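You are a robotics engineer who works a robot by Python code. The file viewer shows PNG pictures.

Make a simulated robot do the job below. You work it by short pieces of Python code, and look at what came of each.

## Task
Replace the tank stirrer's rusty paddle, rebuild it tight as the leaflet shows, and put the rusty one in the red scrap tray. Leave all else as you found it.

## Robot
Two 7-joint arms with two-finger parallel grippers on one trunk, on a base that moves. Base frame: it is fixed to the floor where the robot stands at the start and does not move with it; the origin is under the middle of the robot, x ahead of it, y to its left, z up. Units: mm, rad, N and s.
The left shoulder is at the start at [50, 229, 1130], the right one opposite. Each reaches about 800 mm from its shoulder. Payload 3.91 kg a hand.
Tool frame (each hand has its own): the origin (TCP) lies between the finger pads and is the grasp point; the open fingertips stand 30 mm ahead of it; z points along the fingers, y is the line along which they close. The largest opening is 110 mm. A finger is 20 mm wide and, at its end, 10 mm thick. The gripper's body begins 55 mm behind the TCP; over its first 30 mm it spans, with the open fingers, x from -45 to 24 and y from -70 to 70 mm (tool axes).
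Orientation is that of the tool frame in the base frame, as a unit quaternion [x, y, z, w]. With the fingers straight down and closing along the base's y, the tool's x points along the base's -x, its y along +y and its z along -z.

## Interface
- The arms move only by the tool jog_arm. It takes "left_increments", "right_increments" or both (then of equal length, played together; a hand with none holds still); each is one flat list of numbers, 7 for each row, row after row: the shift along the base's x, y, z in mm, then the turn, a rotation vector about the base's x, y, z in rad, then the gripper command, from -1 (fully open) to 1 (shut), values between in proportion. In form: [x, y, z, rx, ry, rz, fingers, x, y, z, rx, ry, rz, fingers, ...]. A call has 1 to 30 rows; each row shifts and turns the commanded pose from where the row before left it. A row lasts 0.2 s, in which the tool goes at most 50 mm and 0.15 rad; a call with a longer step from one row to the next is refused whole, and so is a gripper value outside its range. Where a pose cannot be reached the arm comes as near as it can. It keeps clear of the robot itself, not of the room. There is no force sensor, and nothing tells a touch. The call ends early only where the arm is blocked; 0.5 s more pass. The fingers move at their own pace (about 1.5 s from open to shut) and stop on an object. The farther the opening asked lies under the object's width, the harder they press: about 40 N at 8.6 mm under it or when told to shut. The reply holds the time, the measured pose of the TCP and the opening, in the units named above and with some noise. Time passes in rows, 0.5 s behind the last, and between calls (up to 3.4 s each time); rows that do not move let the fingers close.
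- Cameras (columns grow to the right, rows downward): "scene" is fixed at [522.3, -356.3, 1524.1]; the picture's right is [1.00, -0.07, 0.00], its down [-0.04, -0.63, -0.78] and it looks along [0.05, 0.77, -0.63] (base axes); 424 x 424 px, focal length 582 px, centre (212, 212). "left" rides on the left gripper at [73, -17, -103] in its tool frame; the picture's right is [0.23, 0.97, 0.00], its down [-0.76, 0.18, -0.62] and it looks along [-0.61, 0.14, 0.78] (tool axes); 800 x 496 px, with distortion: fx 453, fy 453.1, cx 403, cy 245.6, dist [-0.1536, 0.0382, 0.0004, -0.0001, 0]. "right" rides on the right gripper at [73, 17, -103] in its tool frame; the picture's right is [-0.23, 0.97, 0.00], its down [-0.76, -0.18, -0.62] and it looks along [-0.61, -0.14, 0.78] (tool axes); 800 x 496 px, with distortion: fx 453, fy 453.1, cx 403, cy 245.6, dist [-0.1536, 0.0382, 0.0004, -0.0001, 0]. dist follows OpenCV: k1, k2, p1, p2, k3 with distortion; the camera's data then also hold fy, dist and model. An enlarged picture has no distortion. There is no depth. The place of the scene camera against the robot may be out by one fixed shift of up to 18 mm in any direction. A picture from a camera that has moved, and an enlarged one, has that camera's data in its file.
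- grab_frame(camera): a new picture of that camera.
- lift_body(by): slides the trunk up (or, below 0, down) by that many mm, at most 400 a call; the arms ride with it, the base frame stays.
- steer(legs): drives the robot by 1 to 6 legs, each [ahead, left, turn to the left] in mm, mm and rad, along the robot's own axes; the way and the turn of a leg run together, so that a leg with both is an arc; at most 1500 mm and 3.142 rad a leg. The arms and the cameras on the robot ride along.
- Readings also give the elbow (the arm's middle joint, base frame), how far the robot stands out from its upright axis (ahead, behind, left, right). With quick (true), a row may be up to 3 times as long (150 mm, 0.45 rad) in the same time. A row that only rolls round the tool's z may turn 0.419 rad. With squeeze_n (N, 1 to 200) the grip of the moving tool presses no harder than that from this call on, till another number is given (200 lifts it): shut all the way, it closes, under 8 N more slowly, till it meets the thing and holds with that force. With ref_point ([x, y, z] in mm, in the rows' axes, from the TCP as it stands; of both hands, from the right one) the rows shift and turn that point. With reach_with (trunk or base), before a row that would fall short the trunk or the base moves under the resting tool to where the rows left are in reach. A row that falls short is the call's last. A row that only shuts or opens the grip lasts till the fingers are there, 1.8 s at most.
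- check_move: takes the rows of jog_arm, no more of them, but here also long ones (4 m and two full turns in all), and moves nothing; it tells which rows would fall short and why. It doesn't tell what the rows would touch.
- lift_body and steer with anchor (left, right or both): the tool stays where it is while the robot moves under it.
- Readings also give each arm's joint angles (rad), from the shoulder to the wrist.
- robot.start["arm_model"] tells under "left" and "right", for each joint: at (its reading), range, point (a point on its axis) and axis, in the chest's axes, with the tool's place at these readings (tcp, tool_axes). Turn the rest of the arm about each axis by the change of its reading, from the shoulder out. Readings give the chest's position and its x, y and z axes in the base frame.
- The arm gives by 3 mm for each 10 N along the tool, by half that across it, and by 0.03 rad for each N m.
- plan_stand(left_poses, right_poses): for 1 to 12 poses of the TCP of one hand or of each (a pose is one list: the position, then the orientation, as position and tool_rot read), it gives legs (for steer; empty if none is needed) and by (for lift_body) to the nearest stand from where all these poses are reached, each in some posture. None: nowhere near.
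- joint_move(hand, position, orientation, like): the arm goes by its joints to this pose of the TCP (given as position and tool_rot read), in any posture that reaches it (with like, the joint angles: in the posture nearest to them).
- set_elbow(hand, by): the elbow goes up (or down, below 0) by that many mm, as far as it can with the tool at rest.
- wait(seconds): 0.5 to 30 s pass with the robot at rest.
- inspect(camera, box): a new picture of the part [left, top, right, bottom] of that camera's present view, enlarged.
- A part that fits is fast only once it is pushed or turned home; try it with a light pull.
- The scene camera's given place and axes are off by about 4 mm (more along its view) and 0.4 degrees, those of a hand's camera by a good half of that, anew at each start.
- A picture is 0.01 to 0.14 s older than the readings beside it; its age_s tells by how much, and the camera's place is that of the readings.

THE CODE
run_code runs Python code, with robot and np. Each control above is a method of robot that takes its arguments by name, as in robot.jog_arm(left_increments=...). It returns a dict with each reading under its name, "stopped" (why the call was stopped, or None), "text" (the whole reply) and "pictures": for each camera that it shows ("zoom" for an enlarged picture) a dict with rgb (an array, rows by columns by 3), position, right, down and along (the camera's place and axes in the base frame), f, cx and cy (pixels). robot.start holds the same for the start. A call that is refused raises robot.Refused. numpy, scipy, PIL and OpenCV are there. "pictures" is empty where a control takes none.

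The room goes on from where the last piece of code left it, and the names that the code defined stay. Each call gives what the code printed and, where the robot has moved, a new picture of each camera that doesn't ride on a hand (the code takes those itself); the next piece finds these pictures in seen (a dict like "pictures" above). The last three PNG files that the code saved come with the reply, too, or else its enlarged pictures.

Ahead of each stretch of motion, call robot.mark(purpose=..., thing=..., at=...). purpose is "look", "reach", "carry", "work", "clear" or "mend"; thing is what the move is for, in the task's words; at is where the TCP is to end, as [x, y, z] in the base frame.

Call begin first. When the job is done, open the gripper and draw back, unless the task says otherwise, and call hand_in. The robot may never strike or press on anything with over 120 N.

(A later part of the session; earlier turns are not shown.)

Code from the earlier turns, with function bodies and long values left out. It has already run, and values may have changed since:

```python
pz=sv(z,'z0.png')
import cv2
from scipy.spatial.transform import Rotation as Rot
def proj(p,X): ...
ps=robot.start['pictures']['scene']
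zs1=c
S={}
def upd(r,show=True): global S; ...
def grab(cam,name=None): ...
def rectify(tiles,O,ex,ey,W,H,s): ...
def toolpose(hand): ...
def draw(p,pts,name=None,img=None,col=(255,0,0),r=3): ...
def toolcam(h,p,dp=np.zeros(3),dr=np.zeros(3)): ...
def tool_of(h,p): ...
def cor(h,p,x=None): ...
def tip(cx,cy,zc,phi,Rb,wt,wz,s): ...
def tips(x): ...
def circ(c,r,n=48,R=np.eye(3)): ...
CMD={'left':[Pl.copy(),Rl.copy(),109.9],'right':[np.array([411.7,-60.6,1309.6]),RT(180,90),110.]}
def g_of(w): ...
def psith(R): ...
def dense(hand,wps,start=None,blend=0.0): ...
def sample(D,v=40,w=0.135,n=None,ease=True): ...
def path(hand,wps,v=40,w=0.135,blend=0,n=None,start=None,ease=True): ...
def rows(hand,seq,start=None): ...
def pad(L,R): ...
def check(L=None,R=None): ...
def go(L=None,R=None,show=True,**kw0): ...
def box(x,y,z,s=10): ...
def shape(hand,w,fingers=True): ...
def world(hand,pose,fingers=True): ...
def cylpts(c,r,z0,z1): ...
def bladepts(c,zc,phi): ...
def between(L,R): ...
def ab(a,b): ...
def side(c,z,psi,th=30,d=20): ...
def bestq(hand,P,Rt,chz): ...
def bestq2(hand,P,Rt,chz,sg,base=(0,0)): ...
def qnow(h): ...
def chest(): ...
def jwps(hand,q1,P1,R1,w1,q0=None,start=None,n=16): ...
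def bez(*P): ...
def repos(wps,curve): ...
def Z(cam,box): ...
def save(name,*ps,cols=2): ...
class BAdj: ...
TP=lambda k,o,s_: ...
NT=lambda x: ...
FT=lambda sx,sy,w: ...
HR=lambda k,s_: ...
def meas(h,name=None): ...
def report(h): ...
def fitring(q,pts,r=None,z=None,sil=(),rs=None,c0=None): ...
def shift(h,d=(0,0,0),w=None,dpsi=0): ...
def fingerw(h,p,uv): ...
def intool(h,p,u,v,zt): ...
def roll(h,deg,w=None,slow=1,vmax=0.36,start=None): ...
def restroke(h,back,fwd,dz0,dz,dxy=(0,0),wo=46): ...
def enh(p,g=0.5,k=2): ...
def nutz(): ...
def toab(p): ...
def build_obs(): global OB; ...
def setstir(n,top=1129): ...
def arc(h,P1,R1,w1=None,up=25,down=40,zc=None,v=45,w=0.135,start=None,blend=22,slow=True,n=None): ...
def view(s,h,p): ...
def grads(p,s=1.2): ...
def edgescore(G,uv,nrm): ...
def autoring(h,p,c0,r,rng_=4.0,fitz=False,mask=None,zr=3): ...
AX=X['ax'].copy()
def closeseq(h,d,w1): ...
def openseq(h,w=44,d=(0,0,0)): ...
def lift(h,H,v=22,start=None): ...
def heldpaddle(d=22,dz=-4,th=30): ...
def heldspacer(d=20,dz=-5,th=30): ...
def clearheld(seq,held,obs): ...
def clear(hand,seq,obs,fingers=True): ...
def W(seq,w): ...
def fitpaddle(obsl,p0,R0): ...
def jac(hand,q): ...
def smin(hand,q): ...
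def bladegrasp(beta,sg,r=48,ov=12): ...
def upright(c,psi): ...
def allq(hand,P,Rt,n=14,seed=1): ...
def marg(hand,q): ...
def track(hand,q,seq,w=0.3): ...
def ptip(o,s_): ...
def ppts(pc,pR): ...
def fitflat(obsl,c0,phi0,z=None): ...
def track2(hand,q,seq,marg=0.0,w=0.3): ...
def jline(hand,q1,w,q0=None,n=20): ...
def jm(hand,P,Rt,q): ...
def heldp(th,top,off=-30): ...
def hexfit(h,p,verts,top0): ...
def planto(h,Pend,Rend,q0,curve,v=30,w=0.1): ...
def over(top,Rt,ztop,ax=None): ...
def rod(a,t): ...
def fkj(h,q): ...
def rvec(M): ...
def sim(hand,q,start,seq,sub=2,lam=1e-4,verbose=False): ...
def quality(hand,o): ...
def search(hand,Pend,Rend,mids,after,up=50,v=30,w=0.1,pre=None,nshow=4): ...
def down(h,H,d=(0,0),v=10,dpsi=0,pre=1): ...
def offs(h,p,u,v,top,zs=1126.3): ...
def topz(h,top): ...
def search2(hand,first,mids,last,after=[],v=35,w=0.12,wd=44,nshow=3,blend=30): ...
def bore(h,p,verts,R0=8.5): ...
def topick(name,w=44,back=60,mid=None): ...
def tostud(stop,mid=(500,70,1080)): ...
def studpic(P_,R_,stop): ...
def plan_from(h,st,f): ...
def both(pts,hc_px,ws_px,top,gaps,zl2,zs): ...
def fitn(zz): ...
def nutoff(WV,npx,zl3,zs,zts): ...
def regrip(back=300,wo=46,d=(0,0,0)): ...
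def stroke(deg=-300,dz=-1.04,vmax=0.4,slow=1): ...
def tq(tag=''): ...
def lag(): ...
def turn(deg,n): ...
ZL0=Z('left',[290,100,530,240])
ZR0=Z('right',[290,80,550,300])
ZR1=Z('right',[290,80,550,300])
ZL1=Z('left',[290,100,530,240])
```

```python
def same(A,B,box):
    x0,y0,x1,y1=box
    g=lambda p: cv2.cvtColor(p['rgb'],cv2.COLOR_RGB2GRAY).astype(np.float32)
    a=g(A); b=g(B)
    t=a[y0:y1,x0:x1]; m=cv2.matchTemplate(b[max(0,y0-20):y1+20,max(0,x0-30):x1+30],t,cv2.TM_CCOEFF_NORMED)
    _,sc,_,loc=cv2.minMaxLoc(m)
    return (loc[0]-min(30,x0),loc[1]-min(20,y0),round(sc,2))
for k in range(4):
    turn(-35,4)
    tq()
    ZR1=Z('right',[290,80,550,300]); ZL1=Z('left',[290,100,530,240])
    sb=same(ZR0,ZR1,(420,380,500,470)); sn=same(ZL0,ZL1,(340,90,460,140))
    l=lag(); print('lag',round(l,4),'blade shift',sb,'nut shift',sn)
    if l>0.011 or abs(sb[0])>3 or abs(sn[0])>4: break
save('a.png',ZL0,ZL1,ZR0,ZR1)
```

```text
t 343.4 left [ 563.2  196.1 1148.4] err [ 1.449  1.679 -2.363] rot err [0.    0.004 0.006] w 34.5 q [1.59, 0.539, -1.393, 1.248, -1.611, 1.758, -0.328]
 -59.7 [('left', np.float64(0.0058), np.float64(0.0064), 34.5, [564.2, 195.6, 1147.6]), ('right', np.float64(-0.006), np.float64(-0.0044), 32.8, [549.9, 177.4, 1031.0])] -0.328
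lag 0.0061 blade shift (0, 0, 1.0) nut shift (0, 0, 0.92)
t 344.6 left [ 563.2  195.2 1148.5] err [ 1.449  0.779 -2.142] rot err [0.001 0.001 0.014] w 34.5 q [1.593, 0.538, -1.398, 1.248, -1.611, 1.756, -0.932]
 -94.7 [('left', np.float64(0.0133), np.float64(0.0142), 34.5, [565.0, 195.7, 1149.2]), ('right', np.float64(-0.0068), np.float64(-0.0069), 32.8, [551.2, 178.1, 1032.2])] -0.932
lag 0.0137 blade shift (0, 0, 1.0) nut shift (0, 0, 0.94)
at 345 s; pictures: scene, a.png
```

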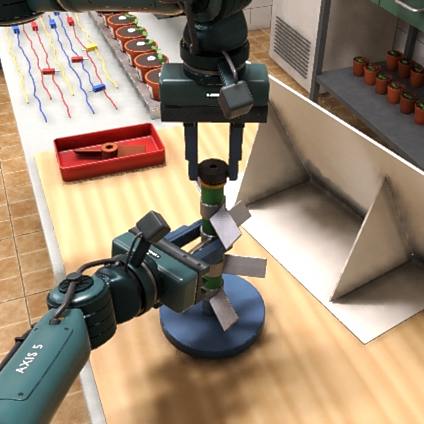

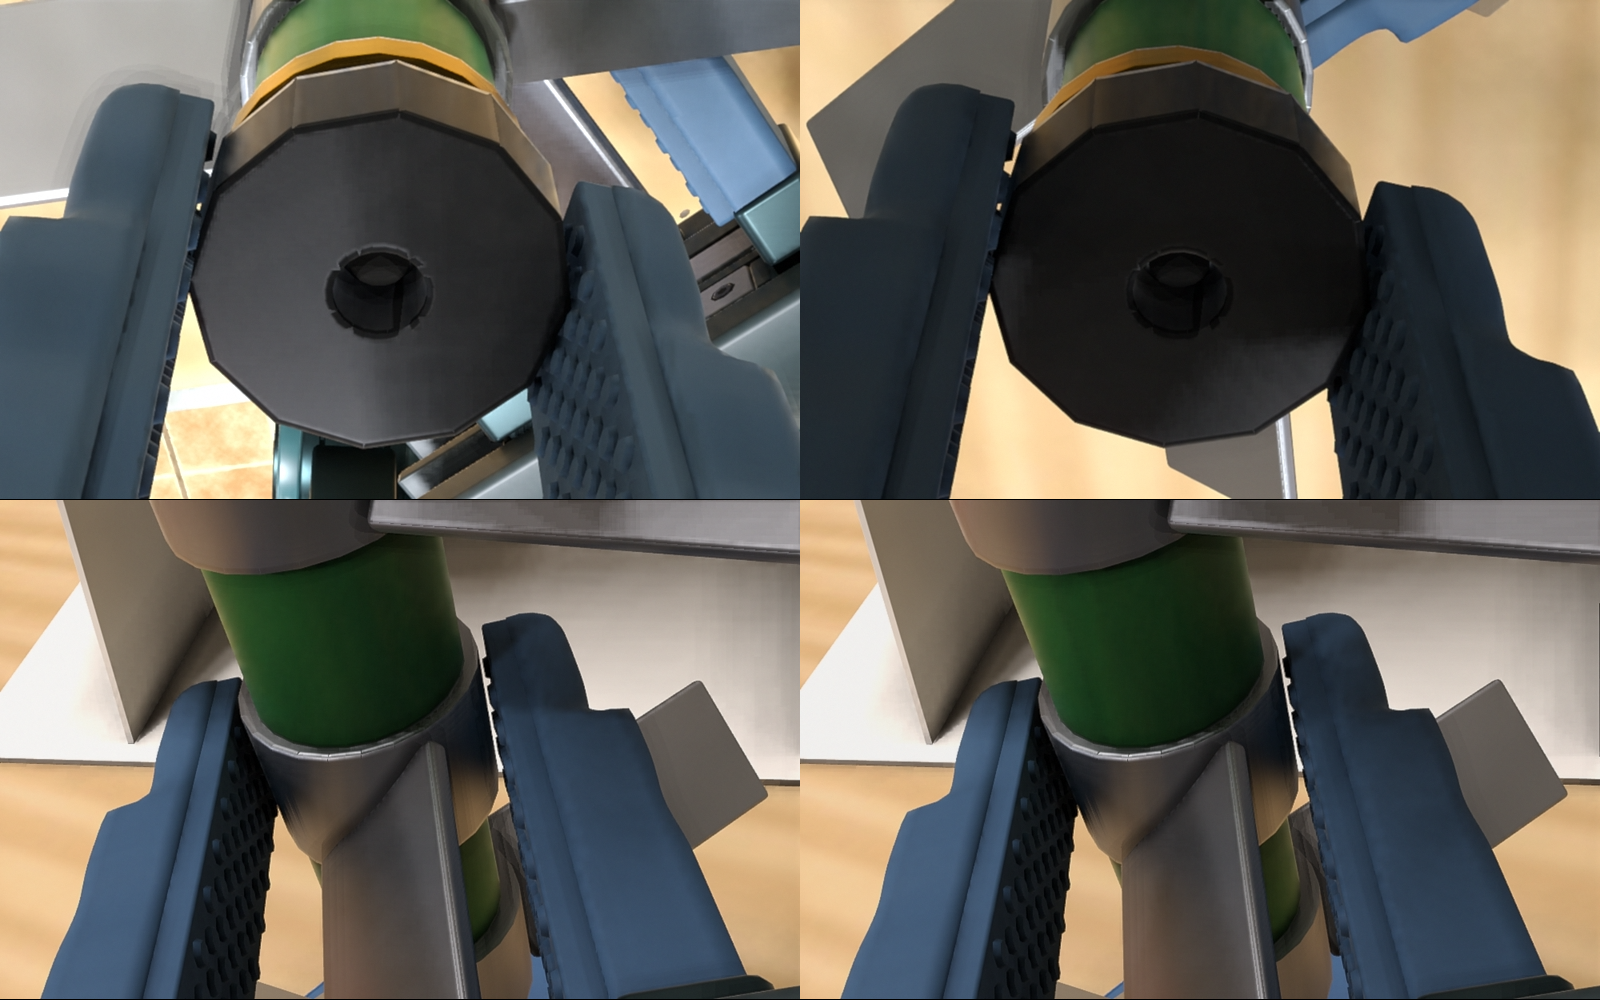

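```python
nutz()
for k in range(3):
    turn(-10,2)
    tq()
    ZR1=Z('right',[290,80,550,300]); ZL1=Z('left',[290,100,530,240])
    sb=same(ZR0,ZR1,(420,380,500,470)); sn=same(ZL0,ZL1,(340,90,460,140))
    l=lag(); print('lag',round(l,4),'blade shift',sb,'nut shift',sn)
    if l>0.028 or abs(sb[0])>4 or abs(sn[0])>5: break
nutz()
save('a.png',ZL0,ZL1,ZR0,ZR1)
```

```text
nut top [ 563.747  194.567 1132.458] 0.76
t 345.3 left [ 563.3  195.  1148.6] err [ 1.549  0.579 -2.007] rot err [0.006 0.002 0.018] w 34.4 q [1.595, 0.538, -1.4, 1.248, -1.613, 1.754, -1.101]
 -104.7 [('left', np.float64(0.0159), np.float64(0.0184), 34.4, [564.3, 195.5, 1148.0]), ('right', np.float64(-0.0074), np.float64(-0.0075), 32.8, [551.2, 178.1, 1032.1])] -1.101
lag 0.0172 blade shift (0, 0, 1.0) nut shift (1, 2, 0.91)
t 346.1 left [ 562.5  193.2 1148.8] err [ 0.749 -1.221 -1.772] rot err [-0.005 -0.003  0.008] w 34.7 q [1.593, 0.541, -1.396, 1.257, -1.609, 1.749, -1.283]
 -114.7 [('left', np.float64(0.0072), np.float64(0.008), 34.7, [563.7, 193.8, 1148.4]), ('right', np.float64(-0.0069), np.float64(-0.0038), 32.8, [551.2, 178.1, 1032.0])] -1.283
lag 0.0076 blade shift (0, 0, 0.99) nut shift (-17, 17, 0.79)
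nut top [ 563.747  194.567 1132.458] 0.77
at 346 s; pictures: scene, a.png
```

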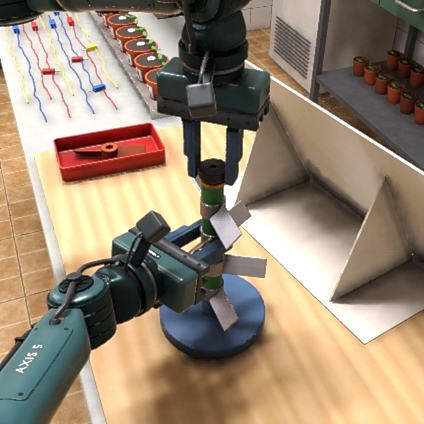

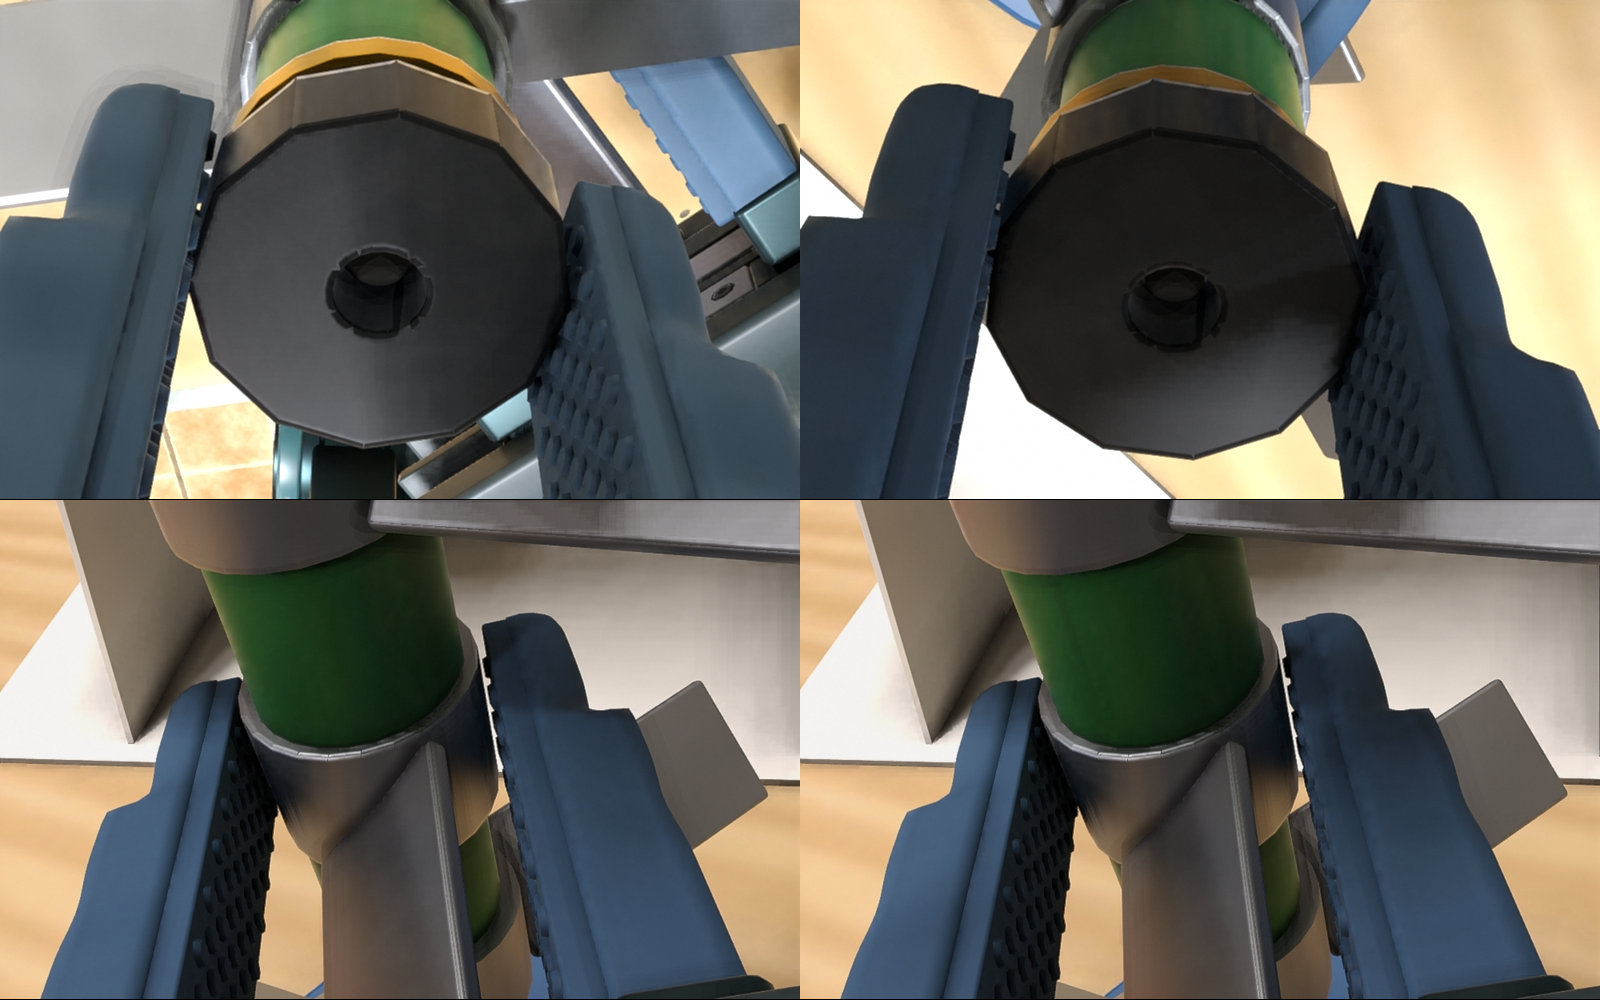

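```python
import os,glob
print(os.getcwd())
fs=sorted(glob.glob('*_zoom.png'),key=lambda f:int(f.split('_')[0]))
print(len(fs),fs[:12])
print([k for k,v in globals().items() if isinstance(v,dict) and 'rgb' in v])
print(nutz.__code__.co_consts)
```

```text
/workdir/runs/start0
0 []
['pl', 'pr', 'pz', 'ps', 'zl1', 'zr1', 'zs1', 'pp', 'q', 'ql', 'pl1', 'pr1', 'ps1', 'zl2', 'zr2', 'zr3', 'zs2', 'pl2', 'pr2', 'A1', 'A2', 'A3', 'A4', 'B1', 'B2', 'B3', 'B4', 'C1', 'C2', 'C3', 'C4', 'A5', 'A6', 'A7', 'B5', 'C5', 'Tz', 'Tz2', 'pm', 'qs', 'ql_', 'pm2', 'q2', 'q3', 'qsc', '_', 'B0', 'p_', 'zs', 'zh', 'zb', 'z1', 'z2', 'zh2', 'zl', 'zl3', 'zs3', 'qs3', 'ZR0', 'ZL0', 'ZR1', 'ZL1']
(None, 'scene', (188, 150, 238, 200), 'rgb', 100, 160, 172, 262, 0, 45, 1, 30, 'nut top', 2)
at 346 s; pictures: none, as the robot has not moved
```

```python
sc=robot.start['pictures']['scene']
out=[]
for k in ['pz','ps','zs1','ps1','zs2','A1','A2','A3','A4','A5','A6','A7','B0','B1','B2','B3','B4','B5','C1','C2','C3','C4','C5','Tz','Tz2','pm','pm2','qsc']:
    p=globals()[k]
    if np.linalg.norm(np.array(p['position'])-sc['position'])<25:
        print(k,p['rgb'].shape,round(p['f']),p.get('time_s'))
        im=p['rgb'].copy(); cv2.putText(im,k,(5,25),0,0.9,(255,0,0),2); out.append(im)
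now=Z('scene',[188,150,238,200]); out.append(now['rgb'])
save('a.png',*out,cols=4)
```

```text
pz (424, 424, 3) 1123 None
ps (424, 424, 3) 582 None
zs1 (424, 424, 3) 2470 None
ps1 (424, 424, 3) 582 None
zs2 (424, 424, 3) 2058 None
C1 (424, 424, 3) 2744 None
C2 (424, 424, 3) 2245 None
C3 (424, 424, 3) 2470 None
C4 (424, 424, 3) 1900 None
C5 (424, 424, 3) 4939 None
Tz (424, 424, 3) 1764 None
Tz2 (424, 424, 3) 2245 None
qsc (424, 424, 3) 1900 None
at 346 s; pictures: a.png
```

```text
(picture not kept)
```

```python
u=proj(ps,np.array([np.array(zs1['position'])+500*np.array(zs1['along'])]))
print(u)
cu,cv_=np.array(u).ravel()[:2]
box=[round(cu-50),round(cv_-50),round(cu+50),round(cv_+50)]
print(box)
nw=Z('scene',box)
print(nw['f'],zs1['f'],nw['along'],zs1['along'])
def up(p,b,k=5): 
    return cv2.resize(p['rgb'][b[1]:b[3],b[0]:b[2]],None,fx=k,fy=k,interpolation=cv2.INTER_CUBIC)
b=(130,20,290,220)
A=up(zs1,b,4);B=up(nw,b,4)
g=lambda x:(255*(x/255.)**0.55).astype(np.uint8)
save('a.png',g(A),g(B))
def tm(A,B,b,pad=16):
    ga=cv2.cvtColor(A,cv2.COLOR_RGB2GRAY).astype(np.float32); gb=cv2.cvtColor(B,cv2.COLOR_RGB2GRAY).astype(np.float32)
    m=cv2.matchTemplate(gb[b[1]-pad:b[3]+pad,b[0]-pad:b[2]+pad],ga[b[1]:b[3],b[0]:b[2]],cv2.TM_CCOEFF_NORMED)
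    _,s,_,l=cv2.minMaxLoc(m); return (l[0]-pad,l[1]-pad,round(s,2))
print('hole',tm(A,B,(210,140,390,260)),'washer',tm(A,B,(230,490,370,620)))
```

```text
[[211.974 211.965]]
[162, 162, 262, 262]
2469.7 2469.7 [ 0.053  0.773 -0.632] [ 0.053  0.773 -0.632]
hole (16, 16, 0.15) washer (-14, -8, 0.13)
at 346 s; pictures: a.png
```

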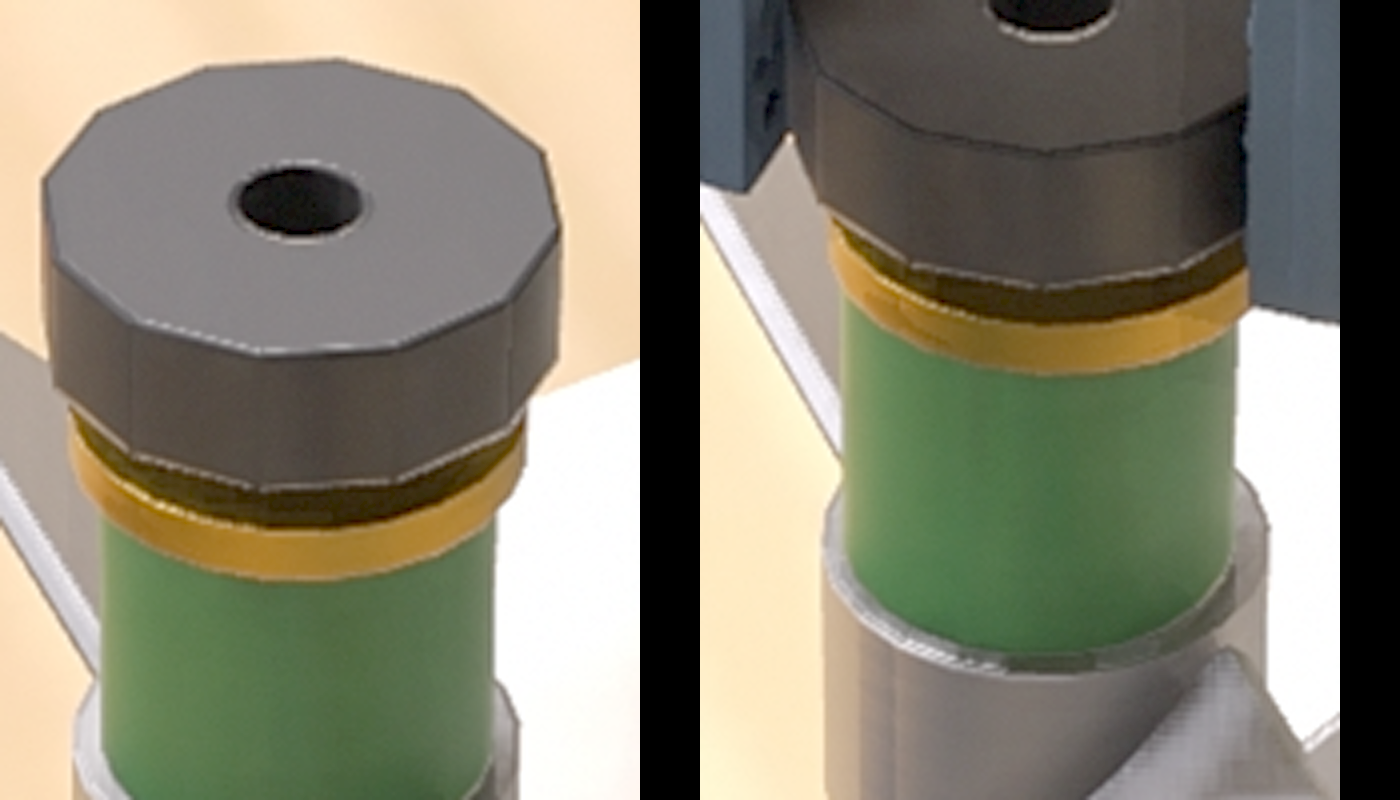

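```python
l=162+(nw['cx']-zs1['cx'])/4.24; t=162+(nw['cy']-zs1['cy'])/4.24
print(l,t)
box0=[round(l),round(t),round(l)+100,round(t)+100]
nw=Z('scene',box0)
B=up(nw,b,4)
save('a.png',g(A),g(B))
print('hole',tm(A,B,(210,140,390,260)),'washer',tm(A,B,(230,490,370,620)),' px per mm of height ~',4*2470/700*0.8)
```

```text
164.99528301886792 149.99528301886792
hole (-1, -1, 0.84) washer (4, -1, 0.91)  px per mm of height ~ 11.291428571428572
at 346 s; pictures: a.png
```

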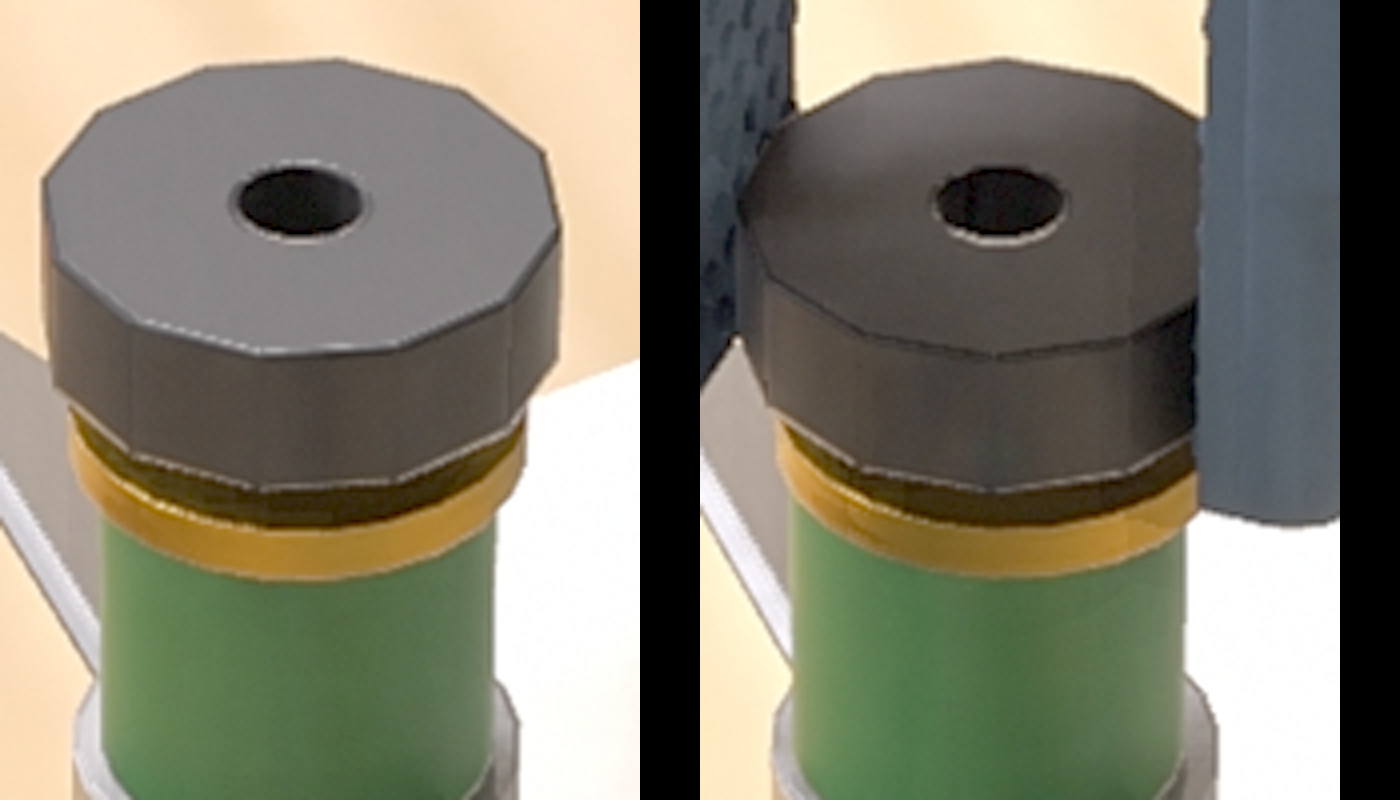

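```python
def nutang():
    z=Z('scene',[188,150,238,200]); return z
N0=nutang()
turn(-18,3); tq(); print('lag',lag())
ZL0=Z('left',[290,100,530,240])
N1=nutang()
turn(-8,2); tq()
ZR1=Z('right',[290,80,550,300]); ZL1=Z('left',[290,100,530,240])
print('lag',round(lag(),4),'blade shift',same(ZR0,ZR1,(420,380,500,470)),'nut shift',same(ZL0,ZL1,(340,100,460,160)))
save('a.png',ZL0,ZL1,g(N0['rgb']),g(N1['rgb']))
```

```text
t 347.0 left [ 562.5  193.5 1148.5] err [ 0.749 -0.921 -2.01 ] rot err [-0.004 -0.002  0.015] w 32.4 q [1.595, 0.539, -1.4, 1.253, -1.607, 1.752, -1.588]
 -132.7 [('left', np.float64(0.0136), np.float64(0.015), 32.4, [562.3, 193.2, 1149.2]), ('right', np.float64(-0.0063), np.float64(-0.0038), 32.8, [551.2, 178.1, 1032.1])] -1.588
lag 0.014265569991641368
t 347.6 left [ 562.8  194.  1148.5] err [ 1.049 -0.421 -1.982] rot err [-0.003 -0.003  0.029] w 33.5 q [1.595, 0.541, -1.398, 1.255, -1.607, 1.749, -1.714]
 -140.7 [('left', np.float64(0.0294), np.float64(0.0291), 33.5, [562.3, 194.7, 1149.4]), ('right', np.float64(-0.0063), np.float64(-0.0038), 32.8, [551.2, 178.1, 1032.1])] -1.714
lag 0.0292 blade shift (0, 0, 0.99) nut shift (0, -10, 0.56)
at 348 s; pictures: scene, a.png
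```

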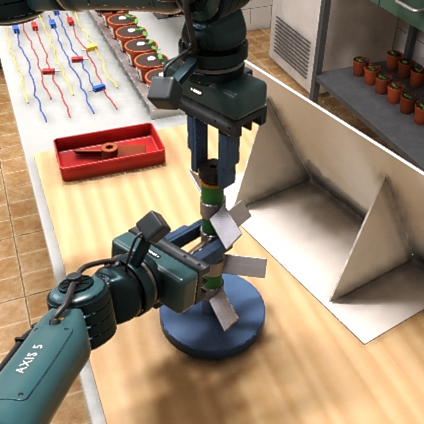

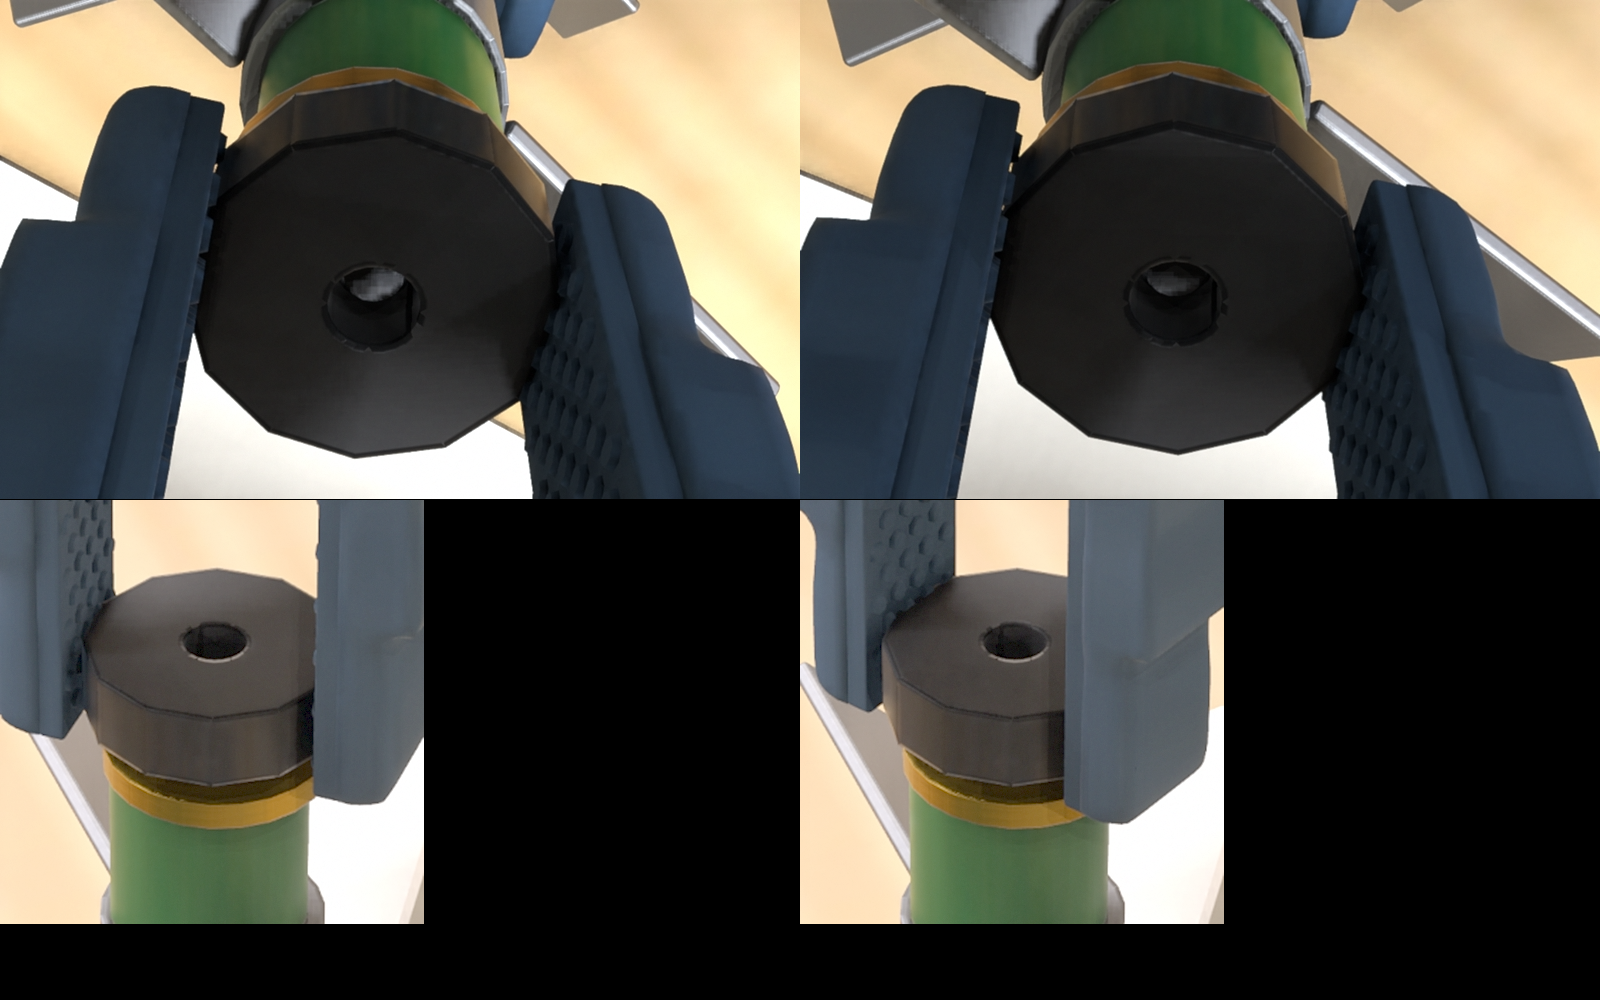

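```python
N2=Z('scene',[165,150,265,250])
a=CMD['left']; Rb=Rot.from_rotvec([0,0,np.radians(1.0)]).as_matrix()@a[1]
z0=S['left_position'][2]
go(L=[[a[0]+[0,0,1.0],Rb,0],[a[0]+[0,0,2.0],Rb,0]])
tq()
N3=Z('scene',[165,150,265,250])
print('TCP z before/after',z0,S['left_position'][2])
print('hole',tm(up(N2,b,4),up(N3,b,4),(210,140,390,260)),'vs start',tm(A,up(N3,b,4),(210,140,330,260)))
save('a.png',g(A),g(up(N2,b,4)),g(up(N3,b,4)),cols=3)
```

```text
t 348.2 left [ 562.8  194.  1148.5] err [ 1.049 -0.421 -3.982] rot err [-0.004 -0.001  0.01 ] w 33.5 q [1.595, 0.543, -1.398, 1.257, -1.607, 1.749, -1.716]
 -139.7 [('left', np.float64(0.011), np.float64(0.0097), 33.5, [562.4, 194.7, 1149.5]), ('right', np.float64(-0.006), np.float64(-0.0038), 32.8, [551.2, 178.1, 1032.1])] -1.716
TCP z before/after 1148.5 1148.5
hole (0, 0, 0.99) vs start (-1, -1, 0.85)
at 348 s; pictures: scene
```

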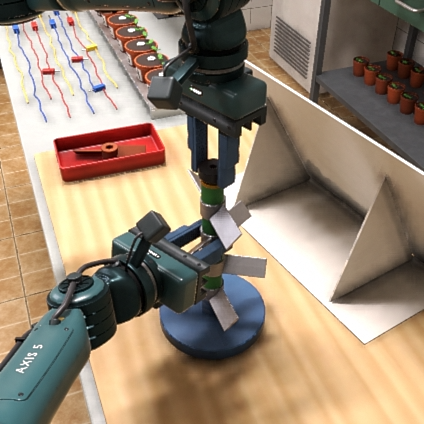

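```python
OB['stir']=np.vstack([OB['stir']]+[circ(np.r_[AX,z],18) for z in (1132.5,1127,1121.5)]+[circ(np.r_[AX,z],16) for z in (1117,1113)])
a=CMD['left']; r_=CMD['right']
opl=[[a[0]+[0,0,-1.0],a[1].copy(),54]]*2
opr=[[r_[0].copy(),r_[1].copy(),50]]*2
Ls=path('left',[(a[0]+[0,0,38],a[1],54),(a[0]+[-75,95,55],a[1],54)],v=26,blend=12,start=opl[-1])
Rs_=path('right',[(r_[0]-125*r_[1][:,2],r_[1],50)],v=26,start=opr[-1])
print([np.round(s[0]).tolist() for s in Ls]); print([np.round(s[0]).tolist() for s in Rs_])
print(quality('left',sim('left',qnow('left'),opl[-1],Ls)),quality('right',sim('right',qnow('right'),opr[-1],Rs_)))
clear('left',Ls,OB); clear('right',Rs_,OB); between(Ls,Rs_)
check(L=opl+Ls,R=opr+Rs_)
```

```text
[[562.0, 194.0, 1163.0], [561.0, 196.0, 1186.0], [548.0, 212.0, 1194.0], [534.0, 230.0, 1197.0], [520.0, 247.0, 1200.0], [506.0, 265.0, 1203.0], [492.0, 283.0, 1206.0], [487.0, 289.0, 1207.0]]
[[542.0, 172.0, 1035.0], [527.0, 156.0, 1038.0], [513.0, 141.0, 1042.0], [499.0, 126.0, 1046.0], [485.0, 110.0, 1050.0], [470.0, 95.0, 1053.0], [465.0, 89.0, 1055.0]]
(0.12, 0.08) (0.5, 0.11)
Traceback (most recent call last):
  File "code201", line 9, in <module>
    clear('left',Ls,OB); clear('right',Rs_,OB); between(Ls,Rs_)
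    ~~~~~^^^^^^^^^^^^^^
  File "code57", line 14, in clear
    t=cKDTree(pts); d=[t.query(world(hand,p,fingers))[0].min() for p in seq]
                               ~~~~~^^^^^^^^^^^^^^^^
  File "code21", line 84, in world
    def world(hand,pose,fingers=True): return pose[0]+shape(hand,pose[2],fingers)@pose[1].T
                                                      ~~~~~^^^^^^^^^^^^^^^^^^^^^^
  File "code21", line 78, in shape
    out=[box((-45,24),(-70,70),(-85,-55)),box((-45,45),(-70,70),(-115,-85),14),box((45,100),(17*sg-26,17*sg+26),(-140,-85),14)]
         ~~~^^^^^^^^^^^^^^^^^^^^^^^^^^^^^
TypeError: 'list' object is not callable
at 348 s; pictures: none, as the robot has not moved
```

```python
def box(xr,yr,zr,st=8):
    ax=[np.linspace(r[0],r[1],max(2,int(np.ceil(abs(r[1]-r[0])/st))+1)) for r in (xr,yr,zr)]
    return np.stack(np.meshgrid(*ax,indexing='ij'),-1).reshape(-1,3)
clear('left',Ls,OB); clear('right',Rs_,OB); between(Ls,Rs_)
check(L=opl+Ls,R=opr+Rs_)
```

```text
left 8 {'stir': (7.9, 0), 'minz': 1133.0}
right 7 {'stir': (8.1, 0), 'minz': 1000.0}
between hands 80.7 0
every row is in reach
at 348 s; pictures: scene
```

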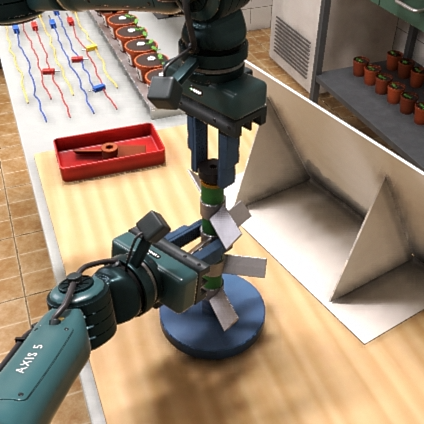

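```python
robot.mark(purpose="clear", thing="nut and stirrer", at=[float(x) for x in Ls[-1][0]])
go(L=opl+[opl[-1]],R=opr+[opr[-1]])
print(S['left_width'],S['right_width'])
go(L=Ls,R=Rs_)
F1=Z('scene',[165,150,265,250]); F2=Z('scene',[110,140,330,360]); F3=Z('scene',[45,95,175,225])
pr=grab('right'); pl=grab('left')
print('hole vs start',tm(A,up(F1,(130,20,290,220),4),(210,140,390,260)))
save('a.png',zs1,F1,pz,F2,cols=4)
save('b.png',pl,pr,F3)
```

```text
t 350.1 left [ 562.6  194.5 1149.6] err [ 0.849  0.079 -1.882] rot err [-0.004 -0.001  0.001] w 54.5 q [1.595, 0.545, -1.398, 1.255, -1.607, 1.749, -1.726]
t 350.1 right [ 550.1  178.4 1031.7] err [ 1.298 -1.25  -1.165] rot err [-0.001  0.001  0.002] w 49.8 q [1.197, 0.073, -1.77, 1.323, -0.492, -0.506, -1.278]
54.5 49.8
t 352.1 left [ 487.8  289.1 1206.9] err [ 1.049 -0.321 -0.582] rot err [-0.003 -0.003  0.001] w 54.5 q [1.717, 0.902, -1.401, 1.578, -1.473, 1.85, -1.74]
t 352.1 right [ 463.2   87.  1054.4] err [-2.063 -2.234 -0.171] rot err [-0.001  0.001  0.002] w 49.8 q [1.227, 0.422, -1.834, 1.902, -0.464, -0.74, -1.377]
hole vs start (-1, -1, 0.98)
at 352 s; pictures: scene, a.png, b.png
```

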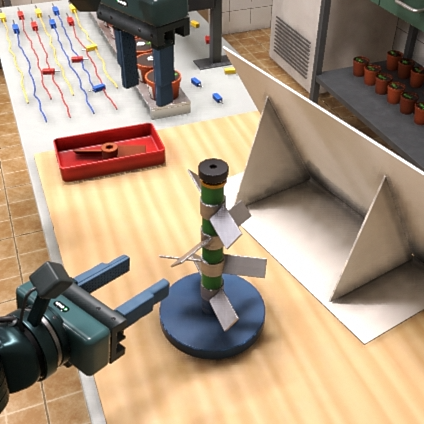

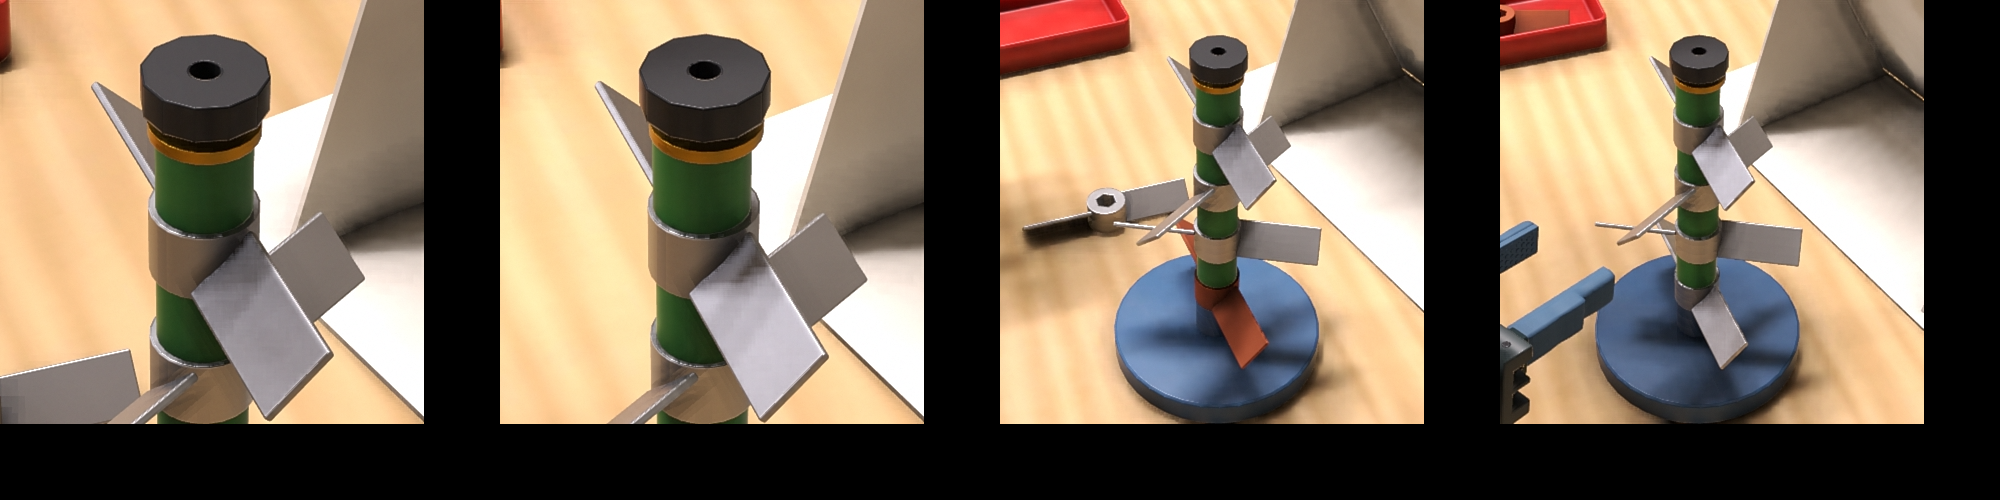

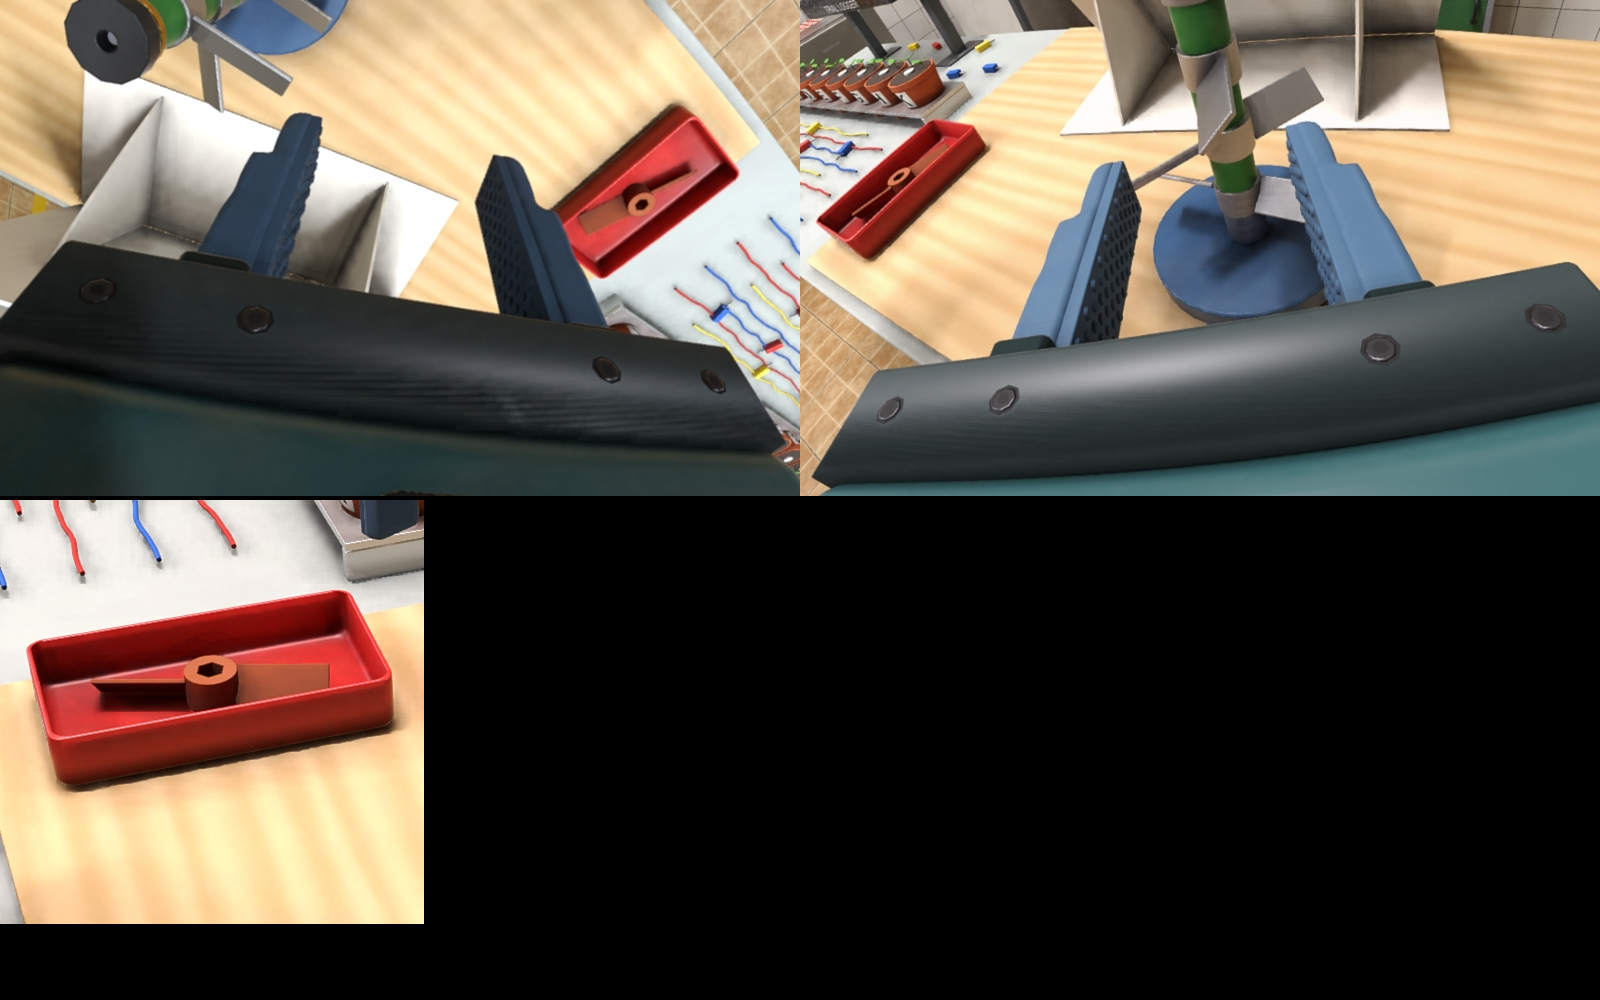

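Request:
hand_in()

```text
Handed in.
```

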